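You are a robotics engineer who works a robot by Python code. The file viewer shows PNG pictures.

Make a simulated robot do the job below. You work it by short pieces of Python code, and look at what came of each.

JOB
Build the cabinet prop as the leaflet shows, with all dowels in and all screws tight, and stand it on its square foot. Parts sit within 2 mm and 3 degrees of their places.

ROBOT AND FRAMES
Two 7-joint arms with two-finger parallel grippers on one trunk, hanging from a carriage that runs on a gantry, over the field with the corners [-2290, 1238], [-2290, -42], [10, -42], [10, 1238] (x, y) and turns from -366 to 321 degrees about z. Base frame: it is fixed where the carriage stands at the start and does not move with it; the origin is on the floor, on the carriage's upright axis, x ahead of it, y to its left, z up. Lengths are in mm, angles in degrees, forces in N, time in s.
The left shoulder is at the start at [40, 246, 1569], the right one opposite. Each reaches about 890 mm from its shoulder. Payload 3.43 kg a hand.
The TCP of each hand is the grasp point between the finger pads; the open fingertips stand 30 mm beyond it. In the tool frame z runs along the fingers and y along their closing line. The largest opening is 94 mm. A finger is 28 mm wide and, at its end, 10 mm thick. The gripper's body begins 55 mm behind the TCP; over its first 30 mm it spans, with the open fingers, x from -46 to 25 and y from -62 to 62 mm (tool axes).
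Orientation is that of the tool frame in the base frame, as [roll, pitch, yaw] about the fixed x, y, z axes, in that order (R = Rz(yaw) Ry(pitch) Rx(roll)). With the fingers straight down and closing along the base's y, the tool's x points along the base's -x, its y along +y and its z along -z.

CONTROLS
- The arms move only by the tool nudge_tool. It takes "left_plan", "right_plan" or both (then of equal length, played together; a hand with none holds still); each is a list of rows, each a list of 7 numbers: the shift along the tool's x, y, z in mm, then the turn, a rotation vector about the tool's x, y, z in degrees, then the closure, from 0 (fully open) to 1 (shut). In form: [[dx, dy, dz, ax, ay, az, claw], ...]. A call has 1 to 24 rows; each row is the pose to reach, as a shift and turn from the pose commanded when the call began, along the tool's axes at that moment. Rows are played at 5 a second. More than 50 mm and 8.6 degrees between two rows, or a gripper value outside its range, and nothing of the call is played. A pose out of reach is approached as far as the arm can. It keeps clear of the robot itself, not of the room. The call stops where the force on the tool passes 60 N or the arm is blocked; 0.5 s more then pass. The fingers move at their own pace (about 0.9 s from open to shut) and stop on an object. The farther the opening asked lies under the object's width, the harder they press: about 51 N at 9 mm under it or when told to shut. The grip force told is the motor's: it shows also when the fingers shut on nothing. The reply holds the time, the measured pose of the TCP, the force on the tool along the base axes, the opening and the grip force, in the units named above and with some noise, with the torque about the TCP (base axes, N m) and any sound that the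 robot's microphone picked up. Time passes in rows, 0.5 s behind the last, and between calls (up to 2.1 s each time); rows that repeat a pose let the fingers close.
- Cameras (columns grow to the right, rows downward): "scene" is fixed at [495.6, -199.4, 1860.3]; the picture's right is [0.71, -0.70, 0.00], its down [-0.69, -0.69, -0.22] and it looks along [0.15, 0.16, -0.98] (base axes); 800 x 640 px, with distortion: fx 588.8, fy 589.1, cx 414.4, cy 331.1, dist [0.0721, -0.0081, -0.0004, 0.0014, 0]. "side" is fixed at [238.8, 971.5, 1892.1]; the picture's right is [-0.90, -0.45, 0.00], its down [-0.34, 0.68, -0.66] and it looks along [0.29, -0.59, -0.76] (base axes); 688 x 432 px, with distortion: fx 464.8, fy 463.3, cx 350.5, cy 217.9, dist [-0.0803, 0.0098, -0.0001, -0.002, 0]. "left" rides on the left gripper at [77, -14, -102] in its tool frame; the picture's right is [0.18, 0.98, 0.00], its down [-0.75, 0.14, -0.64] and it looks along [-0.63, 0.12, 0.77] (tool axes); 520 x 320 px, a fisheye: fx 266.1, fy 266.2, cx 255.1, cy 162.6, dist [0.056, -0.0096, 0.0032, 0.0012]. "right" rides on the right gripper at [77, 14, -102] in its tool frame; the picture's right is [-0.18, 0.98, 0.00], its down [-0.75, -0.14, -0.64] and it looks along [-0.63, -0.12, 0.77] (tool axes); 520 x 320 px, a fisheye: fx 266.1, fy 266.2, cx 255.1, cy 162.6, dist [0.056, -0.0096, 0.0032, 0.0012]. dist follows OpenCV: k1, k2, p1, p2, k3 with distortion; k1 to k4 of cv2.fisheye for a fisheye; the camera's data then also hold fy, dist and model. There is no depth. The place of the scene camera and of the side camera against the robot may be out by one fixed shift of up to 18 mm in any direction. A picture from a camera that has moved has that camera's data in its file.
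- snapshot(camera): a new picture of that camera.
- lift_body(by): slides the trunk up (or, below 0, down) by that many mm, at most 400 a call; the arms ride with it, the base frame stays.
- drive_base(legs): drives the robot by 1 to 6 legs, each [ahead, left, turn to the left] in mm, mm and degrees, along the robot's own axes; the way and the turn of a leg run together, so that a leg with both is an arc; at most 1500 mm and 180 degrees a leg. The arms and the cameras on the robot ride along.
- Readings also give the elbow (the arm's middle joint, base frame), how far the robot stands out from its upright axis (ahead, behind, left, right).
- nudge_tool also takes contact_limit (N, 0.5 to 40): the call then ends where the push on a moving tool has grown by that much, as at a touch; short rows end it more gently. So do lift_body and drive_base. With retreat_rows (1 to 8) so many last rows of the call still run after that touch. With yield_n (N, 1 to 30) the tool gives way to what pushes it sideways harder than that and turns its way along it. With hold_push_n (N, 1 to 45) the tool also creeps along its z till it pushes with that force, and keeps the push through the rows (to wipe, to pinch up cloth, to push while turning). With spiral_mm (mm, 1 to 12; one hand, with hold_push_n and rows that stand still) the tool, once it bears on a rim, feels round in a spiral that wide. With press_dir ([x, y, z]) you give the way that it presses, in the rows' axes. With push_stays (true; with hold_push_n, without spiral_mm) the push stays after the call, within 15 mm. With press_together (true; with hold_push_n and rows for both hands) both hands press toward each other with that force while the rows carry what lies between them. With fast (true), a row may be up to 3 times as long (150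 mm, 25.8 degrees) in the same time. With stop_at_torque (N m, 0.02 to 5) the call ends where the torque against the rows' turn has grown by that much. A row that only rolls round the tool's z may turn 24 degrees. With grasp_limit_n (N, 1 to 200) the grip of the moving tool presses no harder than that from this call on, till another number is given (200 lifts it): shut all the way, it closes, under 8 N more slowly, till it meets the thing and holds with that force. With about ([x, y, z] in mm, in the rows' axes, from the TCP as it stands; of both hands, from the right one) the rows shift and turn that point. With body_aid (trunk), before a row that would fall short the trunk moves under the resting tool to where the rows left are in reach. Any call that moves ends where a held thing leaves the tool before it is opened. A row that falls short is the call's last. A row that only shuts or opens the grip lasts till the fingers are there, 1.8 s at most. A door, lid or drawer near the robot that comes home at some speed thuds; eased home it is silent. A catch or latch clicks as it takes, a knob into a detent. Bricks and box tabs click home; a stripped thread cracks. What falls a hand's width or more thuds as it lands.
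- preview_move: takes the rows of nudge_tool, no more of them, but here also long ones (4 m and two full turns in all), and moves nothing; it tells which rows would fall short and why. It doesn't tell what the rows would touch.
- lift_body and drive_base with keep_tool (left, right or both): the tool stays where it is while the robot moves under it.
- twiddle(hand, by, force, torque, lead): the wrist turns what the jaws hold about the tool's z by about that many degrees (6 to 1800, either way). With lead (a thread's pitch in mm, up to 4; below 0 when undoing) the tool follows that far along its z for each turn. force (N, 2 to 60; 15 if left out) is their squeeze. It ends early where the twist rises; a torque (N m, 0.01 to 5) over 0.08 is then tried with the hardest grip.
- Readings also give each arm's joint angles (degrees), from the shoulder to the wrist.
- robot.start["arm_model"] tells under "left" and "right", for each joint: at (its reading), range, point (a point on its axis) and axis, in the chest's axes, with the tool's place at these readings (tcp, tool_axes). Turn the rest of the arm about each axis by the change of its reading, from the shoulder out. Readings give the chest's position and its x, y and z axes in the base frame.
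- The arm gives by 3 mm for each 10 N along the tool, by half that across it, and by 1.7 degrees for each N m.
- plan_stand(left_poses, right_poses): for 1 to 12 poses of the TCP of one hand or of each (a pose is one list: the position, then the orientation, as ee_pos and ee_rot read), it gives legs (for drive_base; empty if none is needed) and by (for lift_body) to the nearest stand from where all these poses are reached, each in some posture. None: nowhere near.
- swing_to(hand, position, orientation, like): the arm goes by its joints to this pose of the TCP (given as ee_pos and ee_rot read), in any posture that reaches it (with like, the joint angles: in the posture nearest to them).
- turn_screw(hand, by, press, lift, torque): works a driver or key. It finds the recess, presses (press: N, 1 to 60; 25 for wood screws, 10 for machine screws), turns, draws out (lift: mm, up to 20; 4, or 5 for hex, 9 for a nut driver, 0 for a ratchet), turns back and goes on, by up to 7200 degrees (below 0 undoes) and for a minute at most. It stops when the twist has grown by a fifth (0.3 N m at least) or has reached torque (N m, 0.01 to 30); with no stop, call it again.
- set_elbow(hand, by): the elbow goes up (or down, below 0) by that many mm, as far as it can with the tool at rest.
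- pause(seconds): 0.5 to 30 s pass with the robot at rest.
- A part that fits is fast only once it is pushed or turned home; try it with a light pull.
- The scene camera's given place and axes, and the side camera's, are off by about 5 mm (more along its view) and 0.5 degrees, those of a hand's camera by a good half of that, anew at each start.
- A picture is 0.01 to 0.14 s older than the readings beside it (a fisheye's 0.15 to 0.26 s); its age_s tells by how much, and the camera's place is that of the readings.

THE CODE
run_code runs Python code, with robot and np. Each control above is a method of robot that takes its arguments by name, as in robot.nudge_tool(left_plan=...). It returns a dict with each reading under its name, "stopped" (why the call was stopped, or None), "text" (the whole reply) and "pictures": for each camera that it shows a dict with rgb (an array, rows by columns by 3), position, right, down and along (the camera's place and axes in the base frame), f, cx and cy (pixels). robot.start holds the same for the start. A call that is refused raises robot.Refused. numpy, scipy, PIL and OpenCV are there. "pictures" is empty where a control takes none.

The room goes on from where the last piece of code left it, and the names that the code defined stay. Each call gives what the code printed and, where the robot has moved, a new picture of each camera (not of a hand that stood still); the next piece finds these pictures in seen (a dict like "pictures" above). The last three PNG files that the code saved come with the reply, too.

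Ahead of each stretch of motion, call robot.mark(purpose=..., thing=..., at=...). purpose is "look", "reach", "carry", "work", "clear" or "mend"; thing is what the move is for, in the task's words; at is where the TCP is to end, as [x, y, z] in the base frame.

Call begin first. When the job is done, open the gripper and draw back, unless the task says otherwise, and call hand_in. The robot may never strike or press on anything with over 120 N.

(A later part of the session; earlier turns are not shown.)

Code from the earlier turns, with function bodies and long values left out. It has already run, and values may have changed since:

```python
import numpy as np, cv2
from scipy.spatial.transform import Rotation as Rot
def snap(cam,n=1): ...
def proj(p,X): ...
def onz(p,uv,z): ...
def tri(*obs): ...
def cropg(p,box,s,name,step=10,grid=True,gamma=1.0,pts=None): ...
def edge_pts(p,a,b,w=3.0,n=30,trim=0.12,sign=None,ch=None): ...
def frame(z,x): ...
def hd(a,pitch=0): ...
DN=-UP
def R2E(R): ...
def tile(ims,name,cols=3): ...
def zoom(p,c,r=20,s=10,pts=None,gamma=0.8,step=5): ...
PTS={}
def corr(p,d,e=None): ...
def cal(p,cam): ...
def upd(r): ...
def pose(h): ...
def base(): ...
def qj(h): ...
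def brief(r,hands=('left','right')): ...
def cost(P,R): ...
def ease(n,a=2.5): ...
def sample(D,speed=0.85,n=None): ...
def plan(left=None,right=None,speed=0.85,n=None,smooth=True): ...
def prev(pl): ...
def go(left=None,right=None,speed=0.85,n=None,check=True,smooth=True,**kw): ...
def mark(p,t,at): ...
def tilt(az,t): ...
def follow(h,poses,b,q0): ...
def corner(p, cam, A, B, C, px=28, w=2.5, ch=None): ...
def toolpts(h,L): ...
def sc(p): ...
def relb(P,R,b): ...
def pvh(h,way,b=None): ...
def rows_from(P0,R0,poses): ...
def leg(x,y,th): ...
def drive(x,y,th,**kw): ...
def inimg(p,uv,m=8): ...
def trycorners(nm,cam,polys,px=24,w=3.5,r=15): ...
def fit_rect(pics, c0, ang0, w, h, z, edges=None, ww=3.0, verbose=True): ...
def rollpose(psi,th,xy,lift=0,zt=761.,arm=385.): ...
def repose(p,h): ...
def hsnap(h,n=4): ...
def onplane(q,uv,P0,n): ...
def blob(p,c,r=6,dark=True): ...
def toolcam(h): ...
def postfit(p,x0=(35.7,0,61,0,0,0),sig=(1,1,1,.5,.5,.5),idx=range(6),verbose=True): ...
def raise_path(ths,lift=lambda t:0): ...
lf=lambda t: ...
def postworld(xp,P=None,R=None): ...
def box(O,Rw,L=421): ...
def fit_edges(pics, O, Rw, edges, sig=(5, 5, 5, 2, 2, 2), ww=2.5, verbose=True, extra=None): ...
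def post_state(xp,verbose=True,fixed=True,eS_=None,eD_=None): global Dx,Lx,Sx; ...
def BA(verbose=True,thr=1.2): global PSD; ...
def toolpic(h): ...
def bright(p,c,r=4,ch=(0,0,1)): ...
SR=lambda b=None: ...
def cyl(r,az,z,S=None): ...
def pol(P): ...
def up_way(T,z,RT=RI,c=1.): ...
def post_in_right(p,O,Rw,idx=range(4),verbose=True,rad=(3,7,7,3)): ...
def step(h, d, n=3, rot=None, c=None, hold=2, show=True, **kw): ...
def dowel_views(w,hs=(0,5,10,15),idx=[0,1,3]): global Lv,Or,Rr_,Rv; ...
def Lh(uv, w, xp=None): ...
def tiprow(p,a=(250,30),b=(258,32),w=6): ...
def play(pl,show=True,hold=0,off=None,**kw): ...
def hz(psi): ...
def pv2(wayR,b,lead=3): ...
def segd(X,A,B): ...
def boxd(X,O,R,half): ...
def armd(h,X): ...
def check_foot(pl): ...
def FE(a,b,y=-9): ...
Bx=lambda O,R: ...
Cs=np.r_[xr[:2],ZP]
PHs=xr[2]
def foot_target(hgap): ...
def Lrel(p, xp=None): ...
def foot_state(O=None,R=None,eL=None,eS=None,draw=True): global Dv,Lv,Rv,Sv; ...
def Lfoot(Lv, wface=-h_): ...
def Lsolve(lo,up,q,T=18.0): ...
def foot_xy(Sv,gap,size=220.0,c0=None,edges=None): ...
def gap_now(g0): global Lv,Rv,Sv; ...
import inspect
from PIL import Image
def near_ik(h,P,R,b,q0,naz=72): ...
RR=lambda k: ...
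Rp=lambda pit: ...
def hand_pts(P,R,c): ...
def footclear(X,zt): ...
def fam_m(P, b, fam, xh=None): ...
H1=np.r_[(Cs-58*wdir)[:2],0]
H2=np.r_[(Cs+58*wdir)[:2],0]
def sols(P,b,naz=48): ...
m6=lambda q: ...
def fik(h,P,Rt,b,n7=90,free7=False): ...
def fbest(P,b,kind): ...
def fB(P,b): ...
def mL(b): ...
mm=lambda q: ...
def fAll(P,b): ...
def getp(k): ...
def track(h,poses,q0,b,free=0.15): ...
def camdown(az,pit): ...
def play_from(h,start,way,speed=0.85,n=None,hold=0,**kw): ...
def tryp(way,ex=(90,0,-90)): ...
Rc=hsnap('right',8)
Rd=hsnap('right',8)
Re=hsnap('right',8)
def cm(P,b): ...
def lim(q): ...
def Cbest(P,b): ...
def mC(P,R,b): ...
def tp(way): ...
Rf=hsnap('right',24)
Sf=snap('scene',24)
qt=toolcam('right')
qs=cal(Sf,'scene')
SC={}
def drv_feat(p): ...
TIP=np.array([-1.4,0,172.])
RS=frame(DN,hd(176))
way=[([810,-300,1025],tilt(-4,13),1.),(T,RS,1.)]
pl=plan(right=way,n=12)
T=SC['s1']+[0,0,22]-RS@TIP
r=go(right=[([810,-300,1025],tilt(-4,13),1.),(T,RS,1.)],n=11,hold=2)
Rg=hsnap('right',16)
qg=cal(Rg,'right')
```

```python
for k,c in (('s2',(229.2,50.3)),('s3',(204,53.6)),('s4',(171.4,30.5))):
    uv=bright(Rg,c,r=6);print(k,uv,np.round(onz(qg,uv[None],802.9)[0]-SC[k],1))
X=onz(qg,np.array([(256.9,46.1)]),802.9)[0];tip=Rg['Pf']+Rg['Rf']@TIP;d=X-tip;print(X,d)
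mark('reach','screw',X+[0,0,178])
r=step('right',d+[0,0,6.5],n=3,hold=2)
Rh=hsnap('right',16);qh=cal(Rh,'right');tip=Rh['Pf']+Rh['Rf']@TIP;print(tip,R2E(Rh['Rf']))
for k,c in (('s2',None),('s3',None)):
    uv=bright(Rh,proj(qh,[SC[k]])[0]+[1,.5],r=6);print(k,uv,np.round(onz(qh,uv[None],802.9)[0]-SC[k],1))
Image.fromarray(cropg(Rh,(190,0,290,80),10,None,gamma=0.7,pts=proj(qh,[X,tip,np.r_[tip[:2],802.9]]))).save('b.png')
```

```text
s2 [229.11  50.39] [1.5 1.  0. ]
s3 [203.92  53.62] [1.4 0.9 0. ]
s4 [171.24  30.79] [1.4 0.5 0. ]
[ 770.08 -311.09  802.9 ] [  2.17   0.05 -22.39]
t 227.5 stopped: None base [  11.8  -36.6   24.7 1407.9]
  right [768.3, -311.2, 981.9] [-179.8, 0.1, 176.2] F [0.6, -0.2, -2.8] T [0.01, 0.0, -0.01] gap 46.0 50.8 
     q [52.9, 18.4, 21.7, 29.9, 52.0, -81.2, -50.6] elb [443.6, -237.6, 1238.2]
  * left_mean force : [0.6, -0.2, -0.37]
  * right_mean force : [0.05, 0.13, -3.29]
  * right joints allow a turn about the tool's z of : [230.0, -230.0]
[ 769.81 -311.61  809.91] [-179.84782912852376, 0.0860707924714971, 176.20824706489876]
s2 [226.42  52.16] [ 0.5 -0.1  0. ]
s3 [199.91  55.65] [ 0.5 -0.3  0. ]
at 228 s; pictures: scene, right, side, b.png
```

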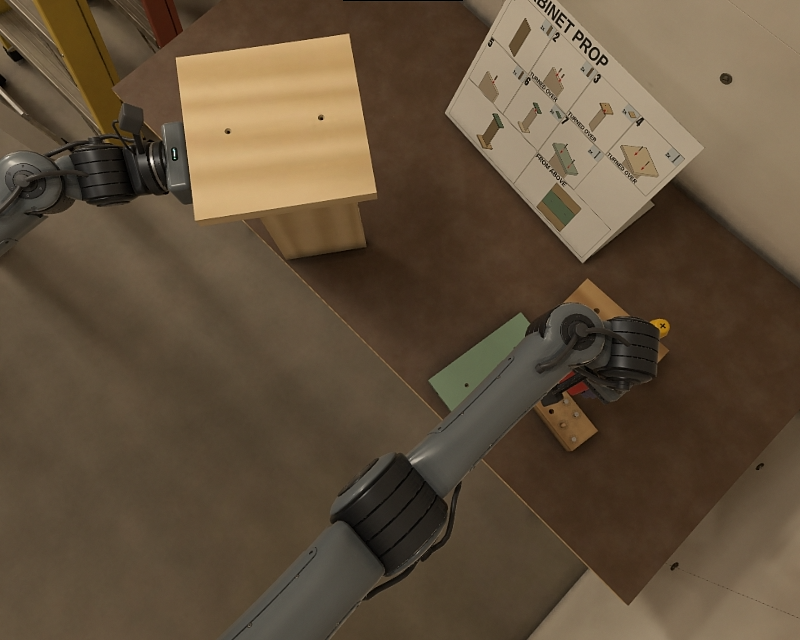

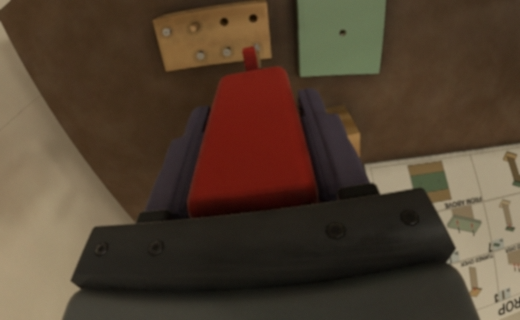

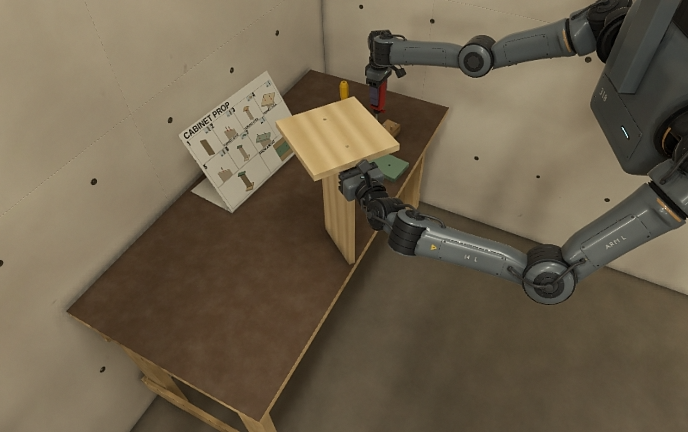

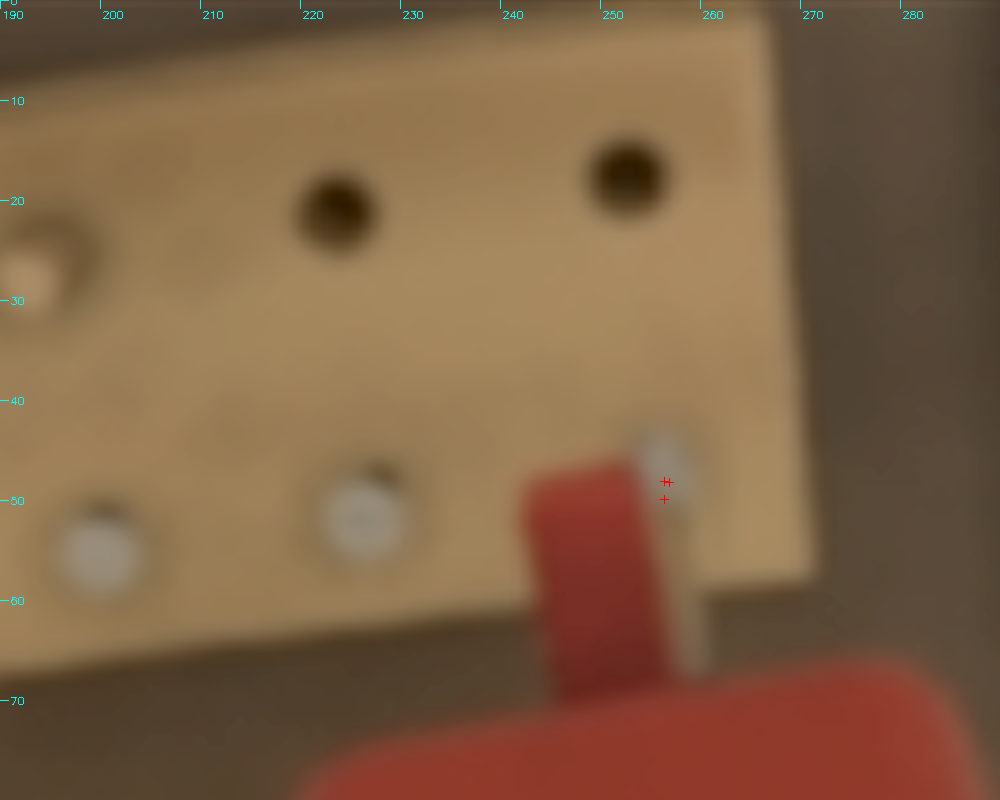

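```python
mark('reach','screw',pose('right')[0]+[0,0,10])
r=upd(robot.turn_screw(hand='right',by=360,press=5,lift=20));brief(r);print(r['text'])
Ri=hsnap('right',16);qi=cal(Ri,'right');tip=Ri['Pf']+Ri['Rf']@TIP;print(tip,R2E(Ri['Rf']))
Di=snap('side',16);uv=proj(cal(Di,'side'),[tip])[0]
tile([cropg(Ri,(215,10,285,80),10,None,gamma=0.7,pts=proj(qi,[tip])),zoom(Di,uv,25,14,pts=[uv])],'b.png',2)
```

```text
t 264.1 stopped: None base [  11.8  -36.6   24.7 1407.9]
  left [627.1, 215.1, 1144.1] [1.9, -88.8, 143.0] F [0.5, -0.6, -0.8] T [-0.15, -0.21, -0.01] gap 22.4 51.2 
     q [36.0, 11.5, -30.4, 68.1, -35.3, 12.2, -155.5] elb [120.2, 337.3, 1152.5]
  right [771.7, -309.8, 996.0] [-179.7, -0.7, 110.2] F [-0.7, 0.1, -3.3] T [-0.01, -0.03, 0.02] gap 46.0 50.4 
     q [62.8, 19.7, 29.3, 16.7, 61.1, -70.5, 4.2] elb [467.1, -242.1, 1285.5]
  * left_mean force : [0.35, -0.49, 0.35]
  * right_mean force : [-0.05, 0.05, -3.21]
  * turned : 0.0
time_s: 264.1
left_ee_pos: [627.1, 215.1, 1144.1]
left_ee_rot: [1.9, -88.8, 143.0]
left_contact_force: [0.5, -0.6, -0.8]
left_mean force: [0.35, -0.49, 0.35]
left_ft_torque: [-0.15, -0.21, -0.01]
left_finger_gap: 22.4
left_grip_force: 51.2
left_joint angles: [36.0, 11.5, -30.4, 68.1, -35.3, 12.2, -155.5]
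left_elbow: [120.2, 337.3, 1152.5]
right_ee_pos: [771.7, -309.8, 996.0]
right_ee_rot: [-179.7, -0.7, 110.2]
right_contact_force: [-0.7, 0.1, -3.3]
right_mean force: [-0.05, 0.05, -3.21]
right_ft_torque: [-0.01, -0.03, 0.02]
right_finger_gap: 46.0
right_grip_force: 50.4
right_joint angles: [62.8, 19.7, 29.3, 16.7, 61.1, -70.5, 4.2]
right_elbow: [467.1, -242.1, 1285.5]
trunk travel left (down, up): [-561.0, 220.0]
robot x, y, heading: [11.8, -36.6, 24.7]
stands out: [701.0, 94.0, 376.0, 612.0]
chest position: [10.3, -38.7, 1407.9]
chest axes: [[0.9091, 0.4166, -0.0002], [-0.4166, 0.9091, 0.0001], [0.0002, 0.0, 1.0]]
turned: 0.0
[ 770.44 -309.7   823.98] [-179.73323241067692, -0.6667586563082616, 110.26628341829753]
at 264 s; pictures: scene, right, left, side, b.png
```

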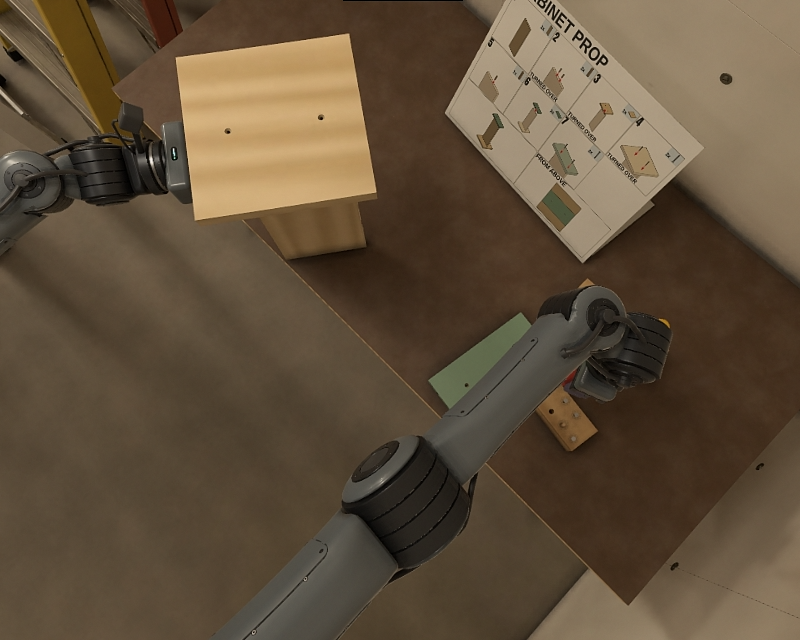

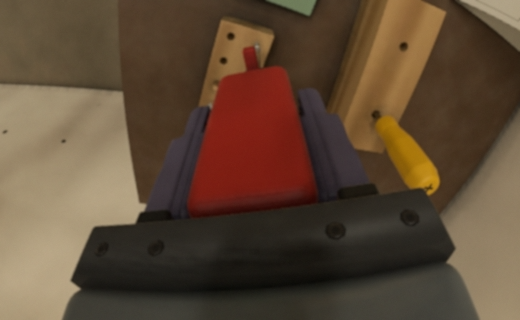

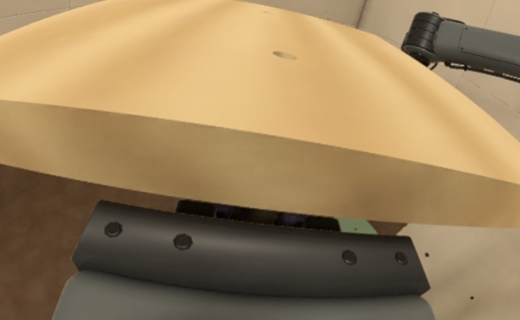

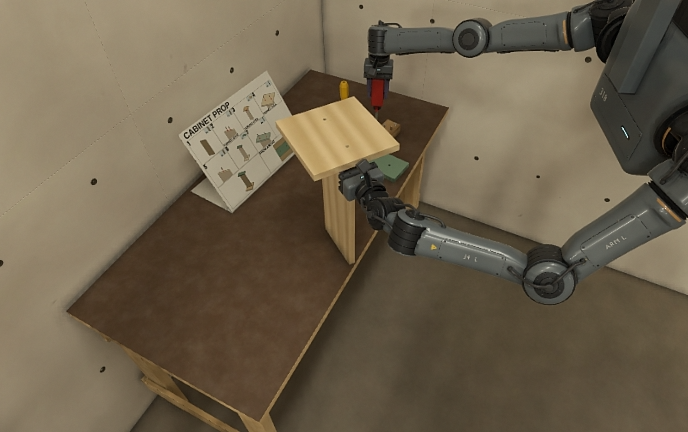

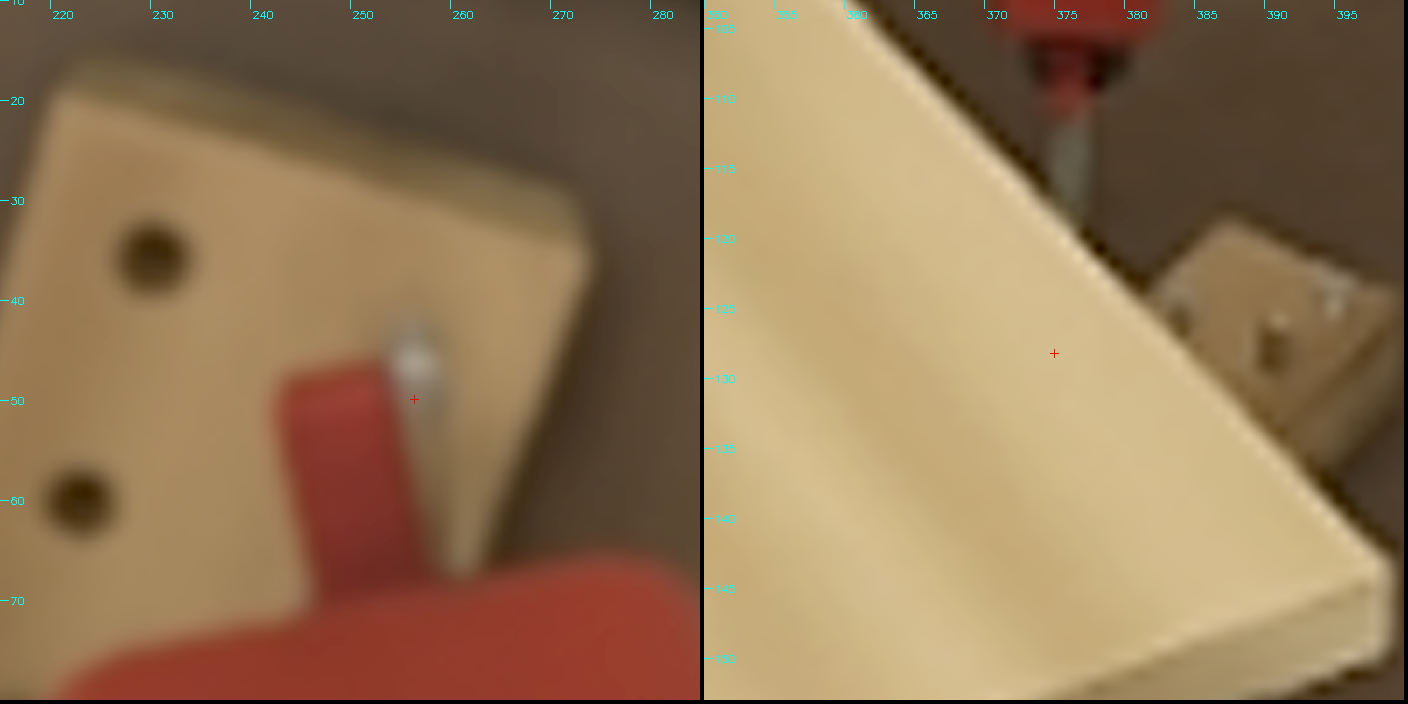

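```python
print(proj(qi,[[770,-311.5,802.9],[770,-311.5,795.5]]))
mark('carry','screw',pose('right')[0]+[0,0,155])
r=upd(robot.lift_body(by=155,keep_tool='left'));brief(r)
Rj=hsnap('right',16);qj_=cal(Rj,'right');tip=Rj['Pf']+Rj['Rf']@TIP;print(tip,R2E(Rj['Rf']))
Dj=snap('side',24);uv=proj(cal(Dj,'side'),[tip,tip-[0,0,40]])
tile([cropg(Rj,(215,0,285,70),10,None,gamma=0.7,pts=proj(qj_,[tip,tip-[0,0,40]])),zoom(Dj,uv[0],25,14,pts=uv)],'b.png',2)
```

```text
[[255.76  46.31]
 [255.79  44.64]]
t 267.1 stopped: None base [  11.8  -36.6   24.7 1562. ]
  left [627.2, 214.9, 1144.9] [-1.7, -88.1, 146.7] F [1.6, -0.2, -0.4] T [-0.29, -0.57, 0.01] gap 22.4 50.7 
     q [44.2, 2.3, -44.2, 25.4, -29.1, 42.3, -166.8] elb [178.6, 296.2, 1336.4]
  right [771.5, -310.6, 1150.8] [-179.9, -0.6, 110.4] F [-0.3, -0.5, -3.4] T [-0.01, -0.01, -0.02] gap 46.0 50.5 
     q [62.8, 19.7, 29.0, 16.7, 60.9, -70.7, 4.5] elb [467.2, -244.0, 1444.1]
[ 771.04 -310.26  978.76] [-179.88410842378946, -0.6156733949156096, 110.3834444829019]
at 267 s; pictures: scene, right, left, side, b.png
```

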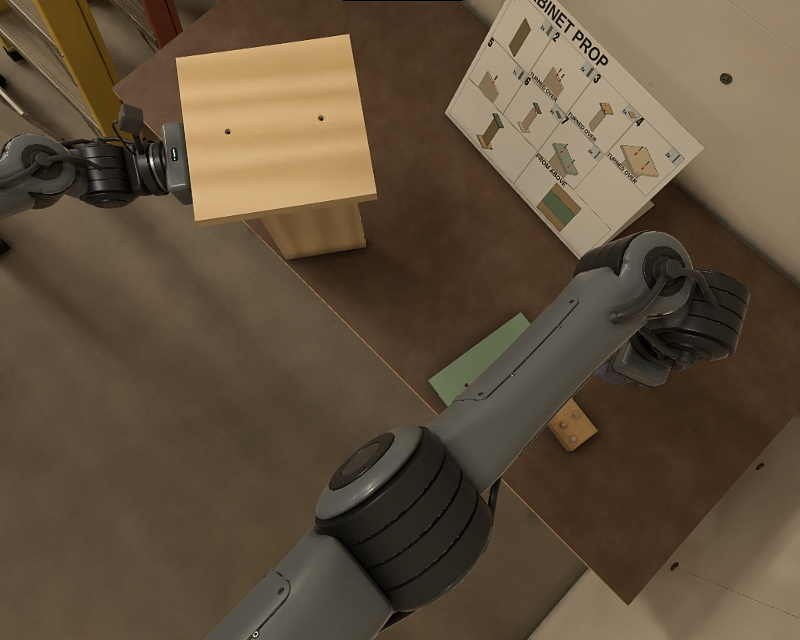

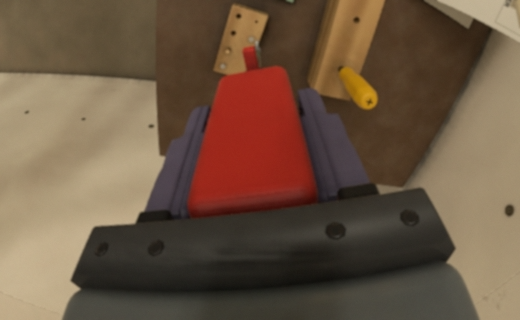

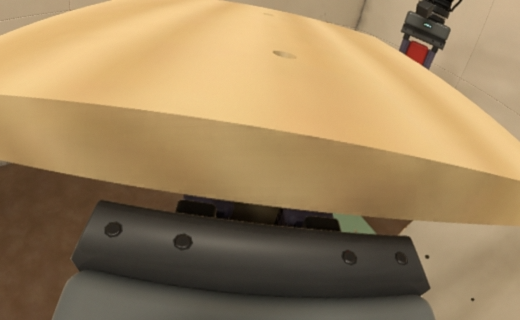

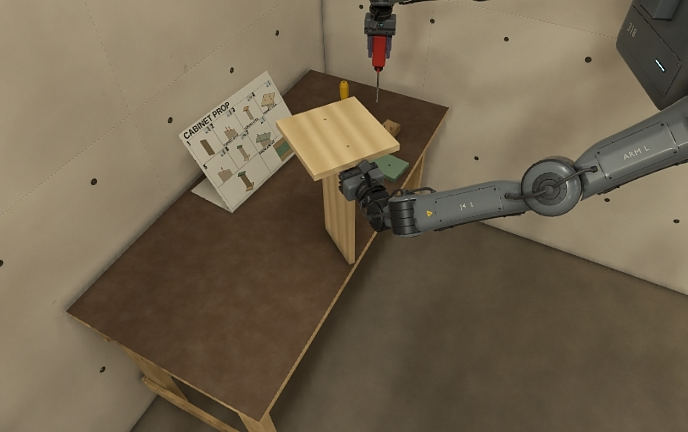

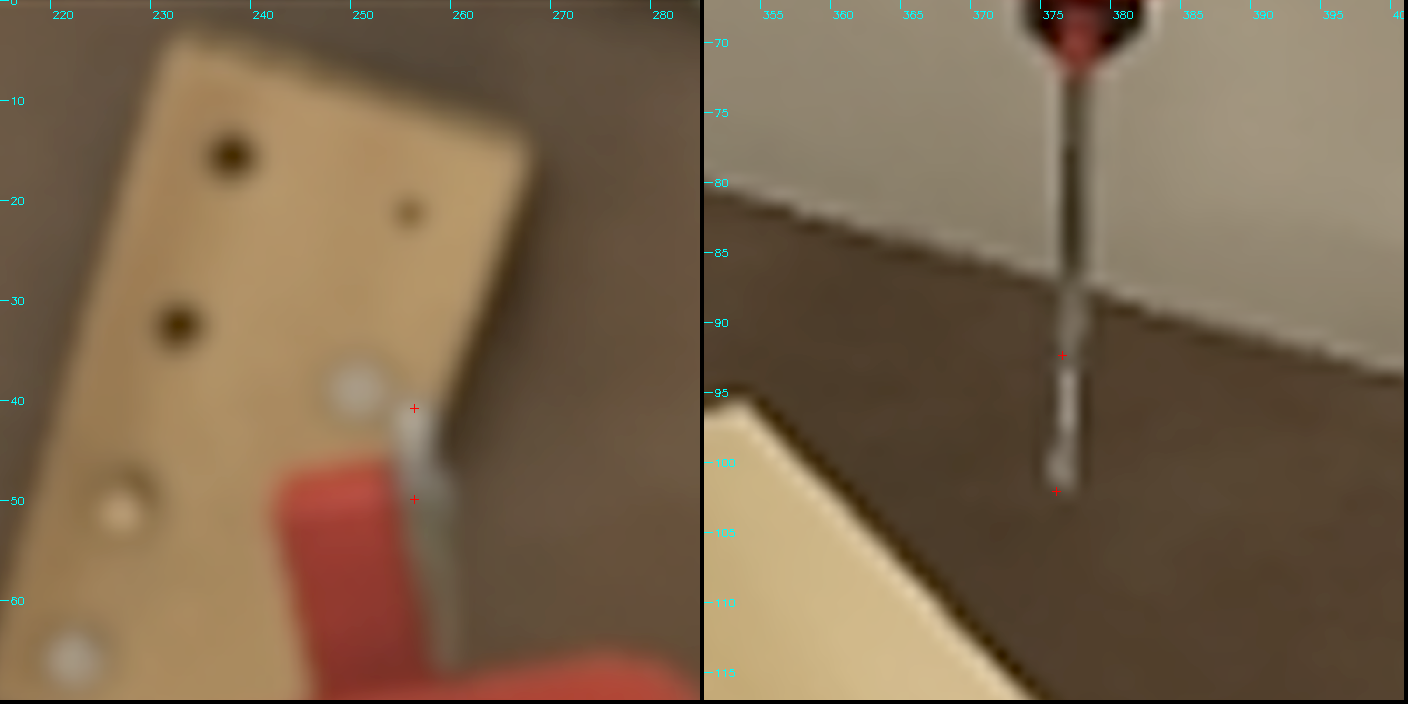

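```python
Sj=snap('scene',12);qs=cal(Sj,'scene');ZF=1199.0
def holes_scene(Sp,guess,z):
    qs=cal(Sp,'scene');return [onz(qs,bright(Sp,proj(qs,[np.r_[g[:2],z]])[0],r=5,ch=(-1,-1,-1))[None],z)[0] for g in guess]
Hs=holes_scene(Sj,[H1,H2],ZF);print(np.round(Hs,1),H1,H2)
x,C=fit_rect([('scene',Sj)],Cs,PHs,219.5,219.5,ZF,edges=[{i:(.05,.95) for i in range(4)}],ww=3)
Cf=np.r_[x[:2],ZF];HF=[Cf-58*hd(x[2]),Cf+58*hd(x[2])];print(np.round(HF,1))
STIP=np.array([-1.7,0,212.])
RH=frame(DN,hd(125));T=HF[0]+[0,0,14]-RH@STIP
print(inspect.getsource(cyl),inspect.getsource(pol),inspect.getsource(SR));P,R=pose('right');print(pol(P),pol(T))
Sh=SR()
def cy(r_,az,z): return np.r_[(Sh+r_*hd(az))[:2],z]
way=[(cy(668,8,1320),frame(DN,hd(115)),1.),(cy(678,22,1432),frame(DN,hd(120)),1.),(cy(672,35,1440),frame(DN,hd(123)),1.),(T,RH,1.)]
pl=plan(right=way,speed=0.75);print(len(pl['right']),[round(footclear(np.array([p+R_@STIP,p+R_@TIP]),ZF)) for p,R_,c in pl['right']]);print(prev(pl))
print(robot.preview_move(right_plan=rows_from(*pose('right'),[w_ for w_ in way]+[(T-[0,0,55],RH,1.),(T+[0,0,5],RH,1.)]))['text'])
```

```text
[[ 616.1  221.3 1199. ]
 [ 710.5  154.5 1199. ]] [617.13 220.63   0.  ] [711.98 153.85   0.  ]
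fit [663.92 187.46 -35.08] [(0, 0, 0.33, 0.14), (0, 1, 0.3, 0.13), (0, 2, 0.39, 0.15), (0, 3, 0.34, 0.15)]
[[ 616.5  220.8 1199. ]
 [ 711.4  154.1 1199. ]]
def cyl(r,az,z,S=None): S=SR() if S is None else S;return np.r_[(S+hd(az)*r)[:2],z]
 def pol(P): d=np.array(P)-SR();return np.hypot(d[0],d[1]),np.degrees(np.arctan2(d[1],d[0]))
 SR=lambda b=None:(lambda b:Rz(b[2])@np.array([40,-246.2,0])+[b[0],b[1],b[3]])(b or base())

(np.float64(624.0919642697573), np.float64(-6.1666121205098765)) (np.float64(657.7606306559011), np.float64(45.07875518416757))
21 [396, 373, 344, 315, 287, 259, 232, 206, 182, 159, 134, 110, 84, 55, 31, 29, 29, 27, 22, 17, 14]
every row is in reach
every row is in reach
at 267 s; pictures: scene, side
```

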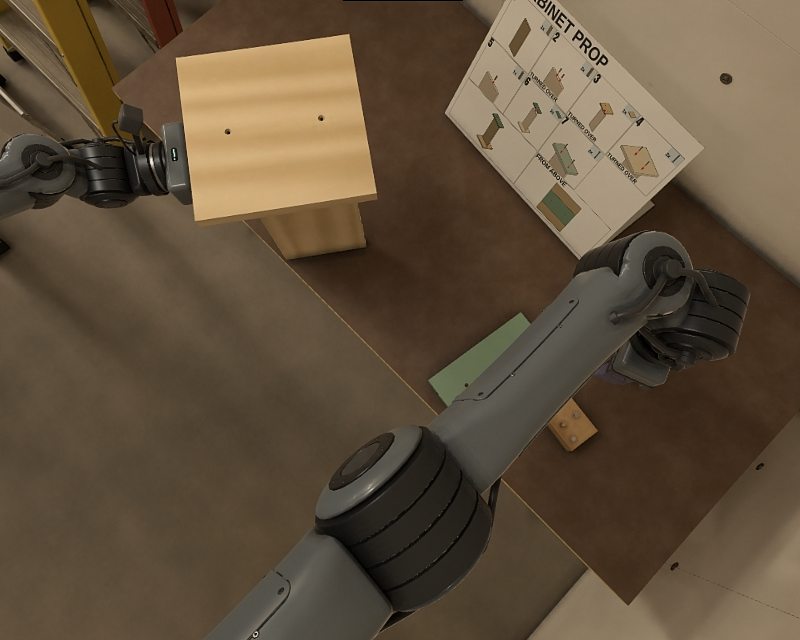

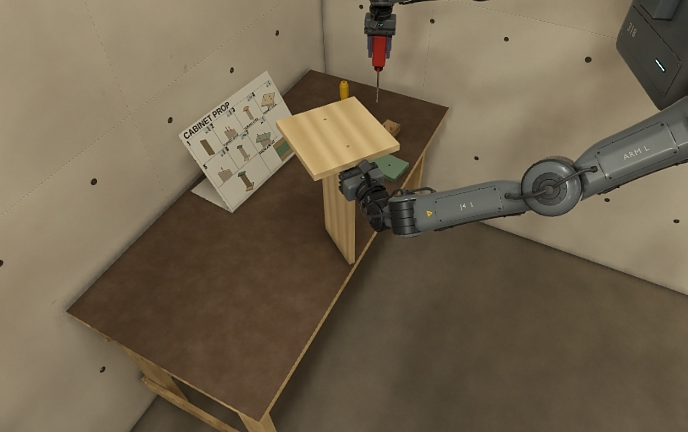

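```python
mark('carry','screw',T)
r=go(right=way,n=22,hold=2)
def look_screw(H,name='b.png',n=16):
    global Rk,Lk,Dk,Sk
    Rk=hsnap('right',n);Lk=hsnap('left',n);Dk=snap('side',n);Sk=snap('scene',n)
    st=Rk['Pf']+Rk['Rf']@STIP;print('screw tip',np.round(st,1),'hole',np.round(H,1),np.round(R2E(Rk['Rf']),2))
    ims=[]
    for p,c,r_,s in ((Rk,'right',25,12),(Lk,'left',50,6),(Dk,'side',20,15)):
        q=cal(p,c);uv=proj(q,[H,st,np.r_[st[:2],H[2]]]);ims.append(zoom(p,np.clip(uv[0],r_,9999),r_,s,pts=uv))
    tile(ims,name,3)
look_screw(HF[0])
```

```text
t 272.0 stopped: None base [  11.8  -36.6   24.7 1562. ]
  right [615.1, 220.2, 1425.0] [-179.9, -0.2, 125.2] F [-0.1, -0.2, -2.7] T [0.0, 0.03, -0.02] gap 46.0 50.6 
     q [85.4, -23.6, -21.8, 14.9, 63.5, -112.5, 43.1] elb [365.3, 13.7, 1566.6]
  * left_mean force : [0.62, -0.29, 0.31]
  * right_mean force : [0.11, -0.04, -2.72]
  * right joints allow a turn about the tool's z of : [130.0, -30.0]
screw tip [ 615.2  219.3 1212.9] hole [ 616.5  220.8 1199. ] [-179.91   -0.19  125.16]
at 272 s; pictures: scene, right, side, b.png
```

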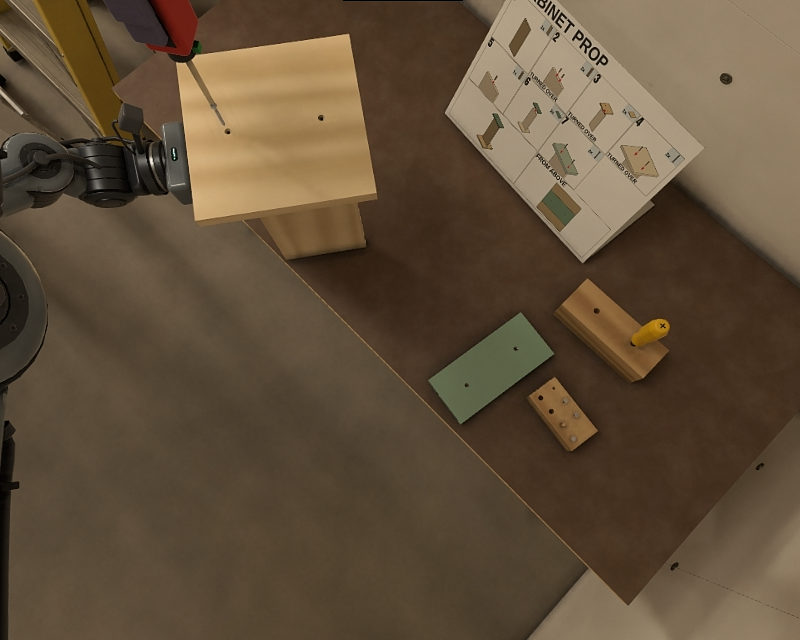

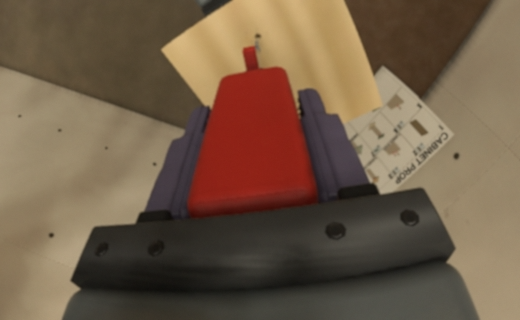

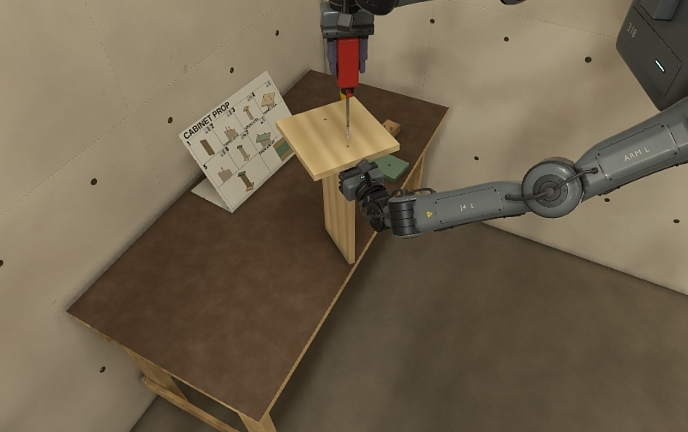

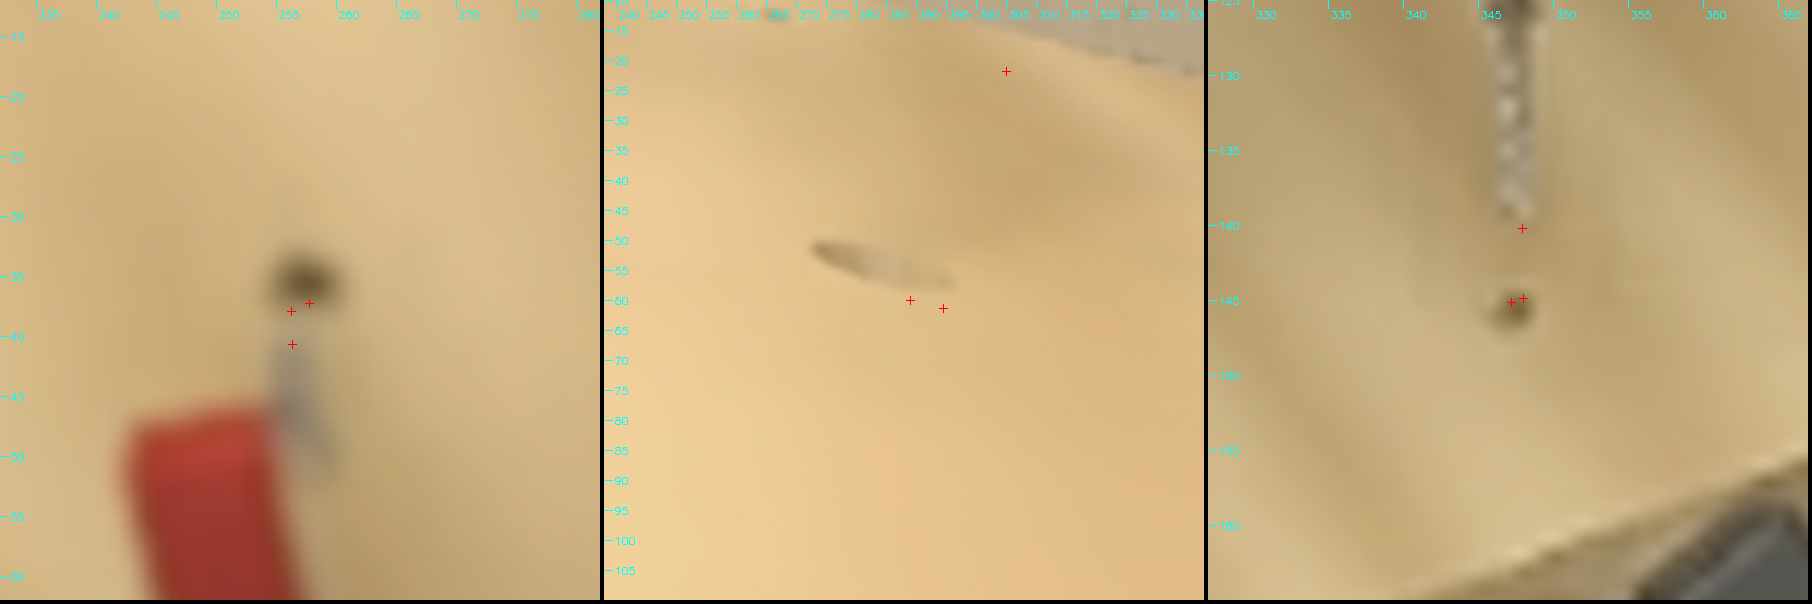

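```python
st=Rk['Pf']+Rk['Rf']@STIP;qs=cal(Sk,'scene');uv=proj(qs,[HF[0],st,st+[0,0,40],st+[0,0,100]])
tile([cropg(Sk,(190,85,250,145),14,None,step=5,pts=uv),cropg(Sk,(160,20,230,90),12,None,step=5,gamma=0.6,pts=uv)],'a.png',2)
Image.fromarray(cropg(Lk,(240,0,340,70),10,None,step=5)).save('b.png')
```

```text
at 272 s; pictures: a.png, b.png
```

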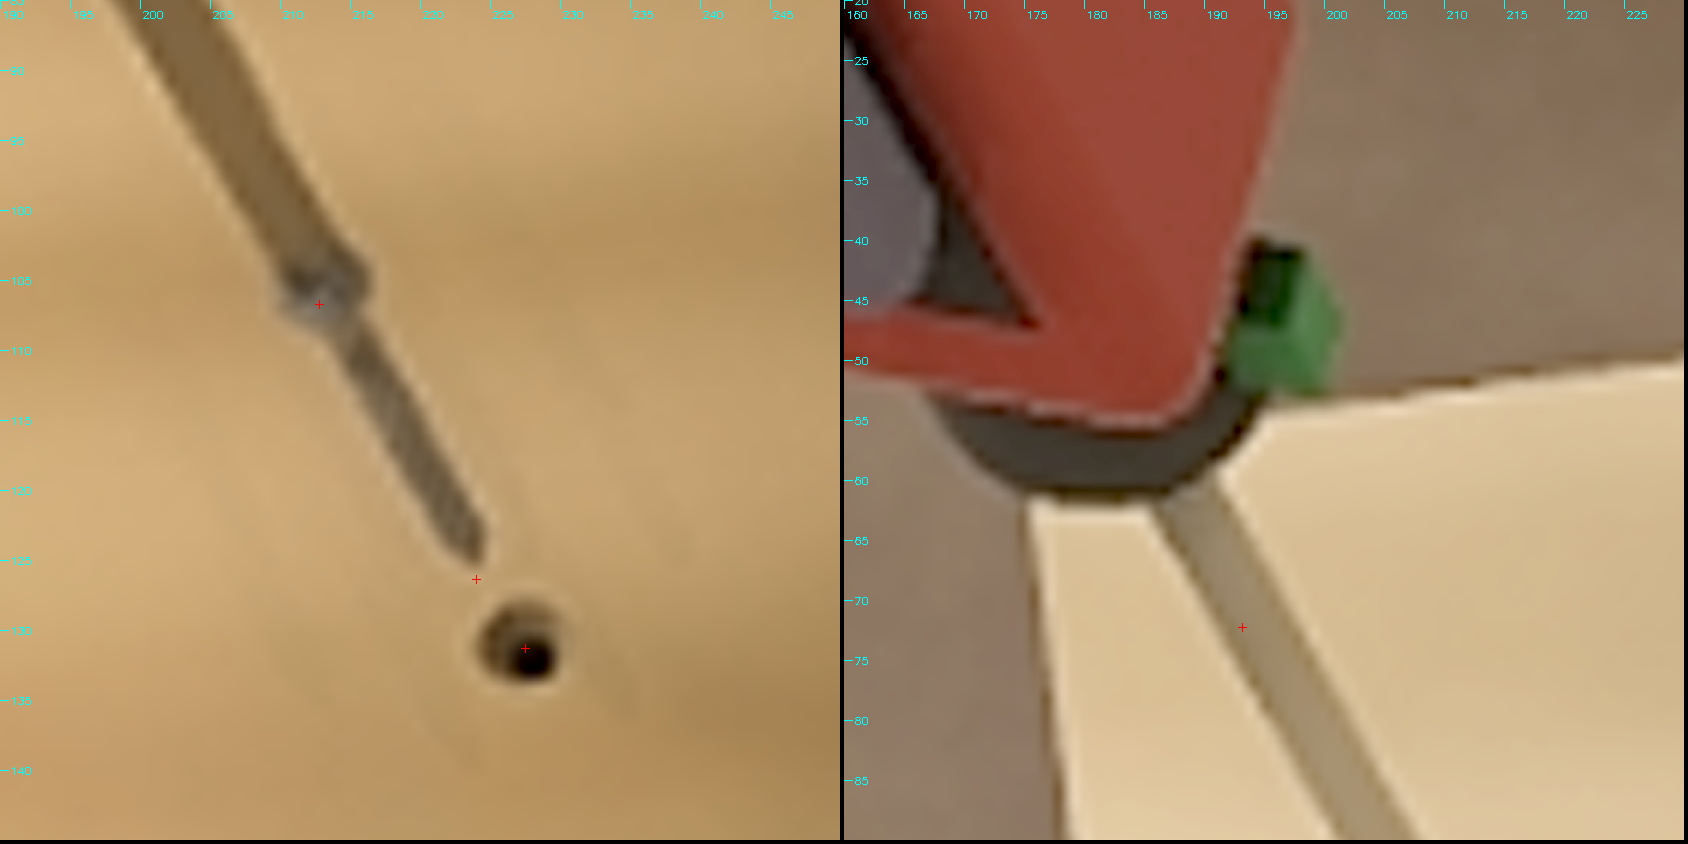

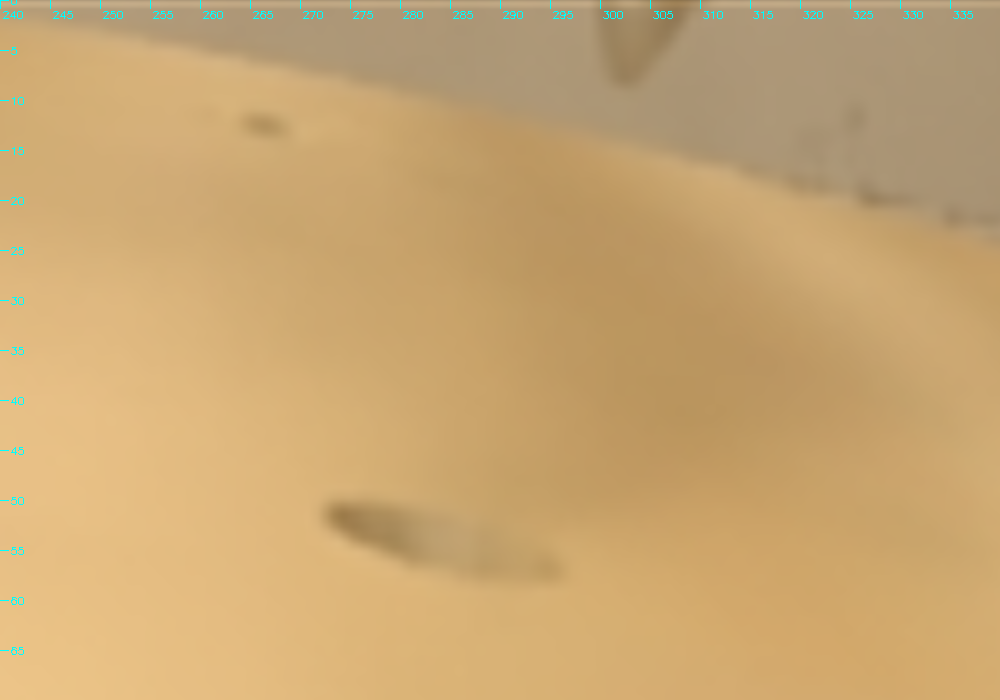

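```python
ql,qs,qd=cal(Lk,'left'),cal(Sk,'scene'),cal(Dk,'side')
a=tri((ql,(302.4,8.8)),(qs,(224.1,125.3)));b=tri((ql,(284.4,54.2)),(qs,(227.2,130.7)));print(a,b,b[0]-a[0]);dd=b[0]-a[0]
a2=tri((qd,(347.4,139.7)),(qs,(224.1,125.3)));b2=tri((qd,(346.9,145.6)),(qs,(227.2,130.7)));print(a2,b2,b2[0]-a2[0])
print('tip in tool',Rk['Rf'].T@(a[0]-Rk['Pf']))
P,R=pose('right');s=fik('right',P+dd+[0,0,5],R,base(),720);s=s[s[:,5]<0];print(np.round(s[::3,:8]))
```

```text
(array([ 616.56,  219.12, 1216.18]), [array([2.6 , 2.56]), array([-0.07, -1.05])]) (array([ 617.24,  221.66, 1200.15]), [array([2.  , 1.91]), array([ 0.01, -0.81])]) [  0.68   2.54 -16.02]
(array([ 616.3 ,  219.54, 1214.08]), [array([0.09, 0.04]), array([ 0.08, -0.16])]) (array([ 616.76,  222.  , 1198.39]), [array([-0.03, -0.01]), array([-0.03,  0.05])]) [  0.46   2.46 -15.69]
tip in tool [ -2.58   0.98 208.75]
[[  83.  -23.  -25.   17.   66. -114.   42.    0.]
 [  84.  -17.   19.   15.  -66. -112.  159.    3.]
 [  90.  -15.   12.    5.  -66. -102.  160.    3.]]
at 272 s; pictures: none, as the robot has not moved
```

```python
P,R=pose('right');Tt=P+dd
rows=[]
for dz in (5,-15,-38):
    for a in (0,90,135,180,270): rows.append((Tt+6*hd(a)+[0,0,dz],R,1.))
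rows.append((Tt+[0,0,15],R,1.))
print(robot.preview_move(right_plan=rows_from(P,R,rows))['text'])
rows=[(Tt+[0,0,5],R,1.)]
for a in (0,90,135,180,270):
    Rl=Rot.from_rotvec(np.radians(2)*hd(a)).as_matrix()@R;rows.append((Tt+R@STIP-Rl@STIP,Rl,1.))
print(robot.preview_move(right_plan=rows_from(P,R,rows))['text'])
```

```text
every row is in reach
every row is in reach
at 272 s; pictures: scene, side
```

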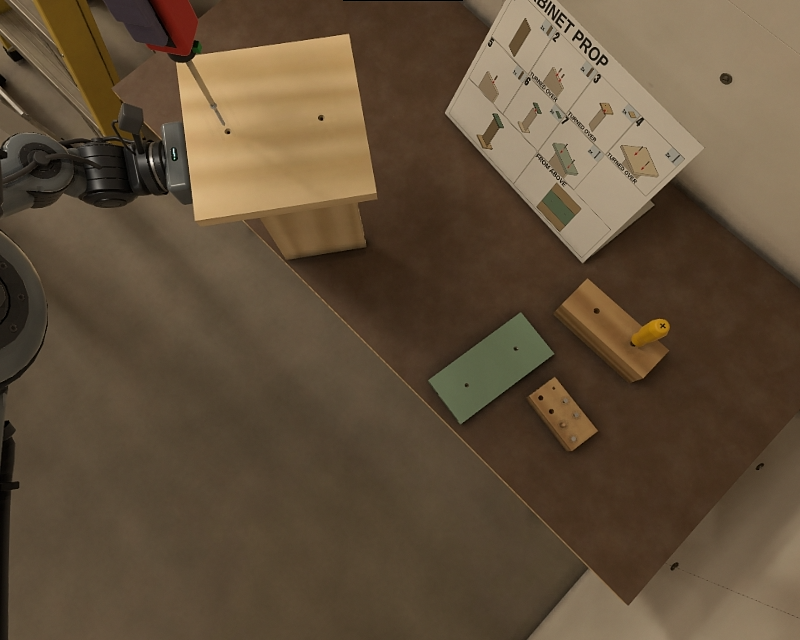

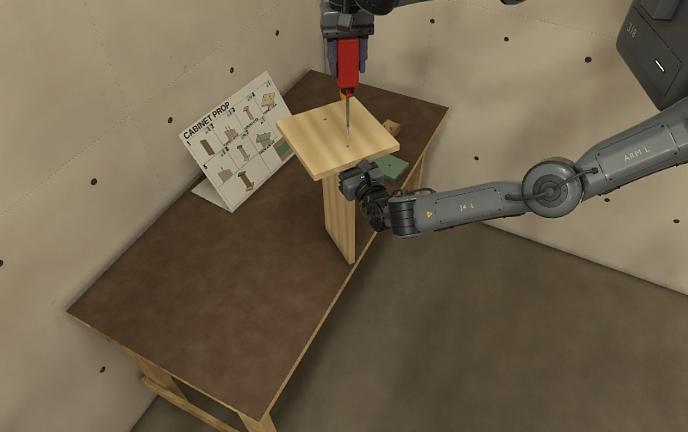

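```python
STIP=np.array([-2.5,0.9,209.5])
mark('carry','screw',Tt+[0,0,4])
r=step('right',dd+[0,0,4.5],n=3,hold=2)
look_screw(HF[0])
tile([cropg(Sk,(210,112,240,142),24,None,step=5),cropg(Lk,(255,10,315,70),12,None,step=5)],'a.png',2)
```

```text
t 273.3 stopped: None base [  11.8  -36.6   24.7 1562. ]
  right [617.3, 223.0, 1412.8] [-179.9, -0.2, 125.2] F [-0.2, -0.2, -4.4] T [0.0, -0.02, 0.02] gap 46.0 50.0 
     q [84.0, -23.7, -20.2, 15.8, 61.4, -110.4, 45.3] elb [367.2, 15.3, 1559.1]
  * left_mean force : [0.83, -0.06, -0.2]
  * right_mean force : [-0.14, -0.14, -3.36]
  * right joints allow a turn about the tool's z of : [120.0, -30.0]
screw tip [ 618.8  221.8 1203.8] hole [ 616.5  220.8 1199. ] [-179.92   -0.14  125.19]
at 274 s; pictures: scene, right, side, b.png, a.png
```

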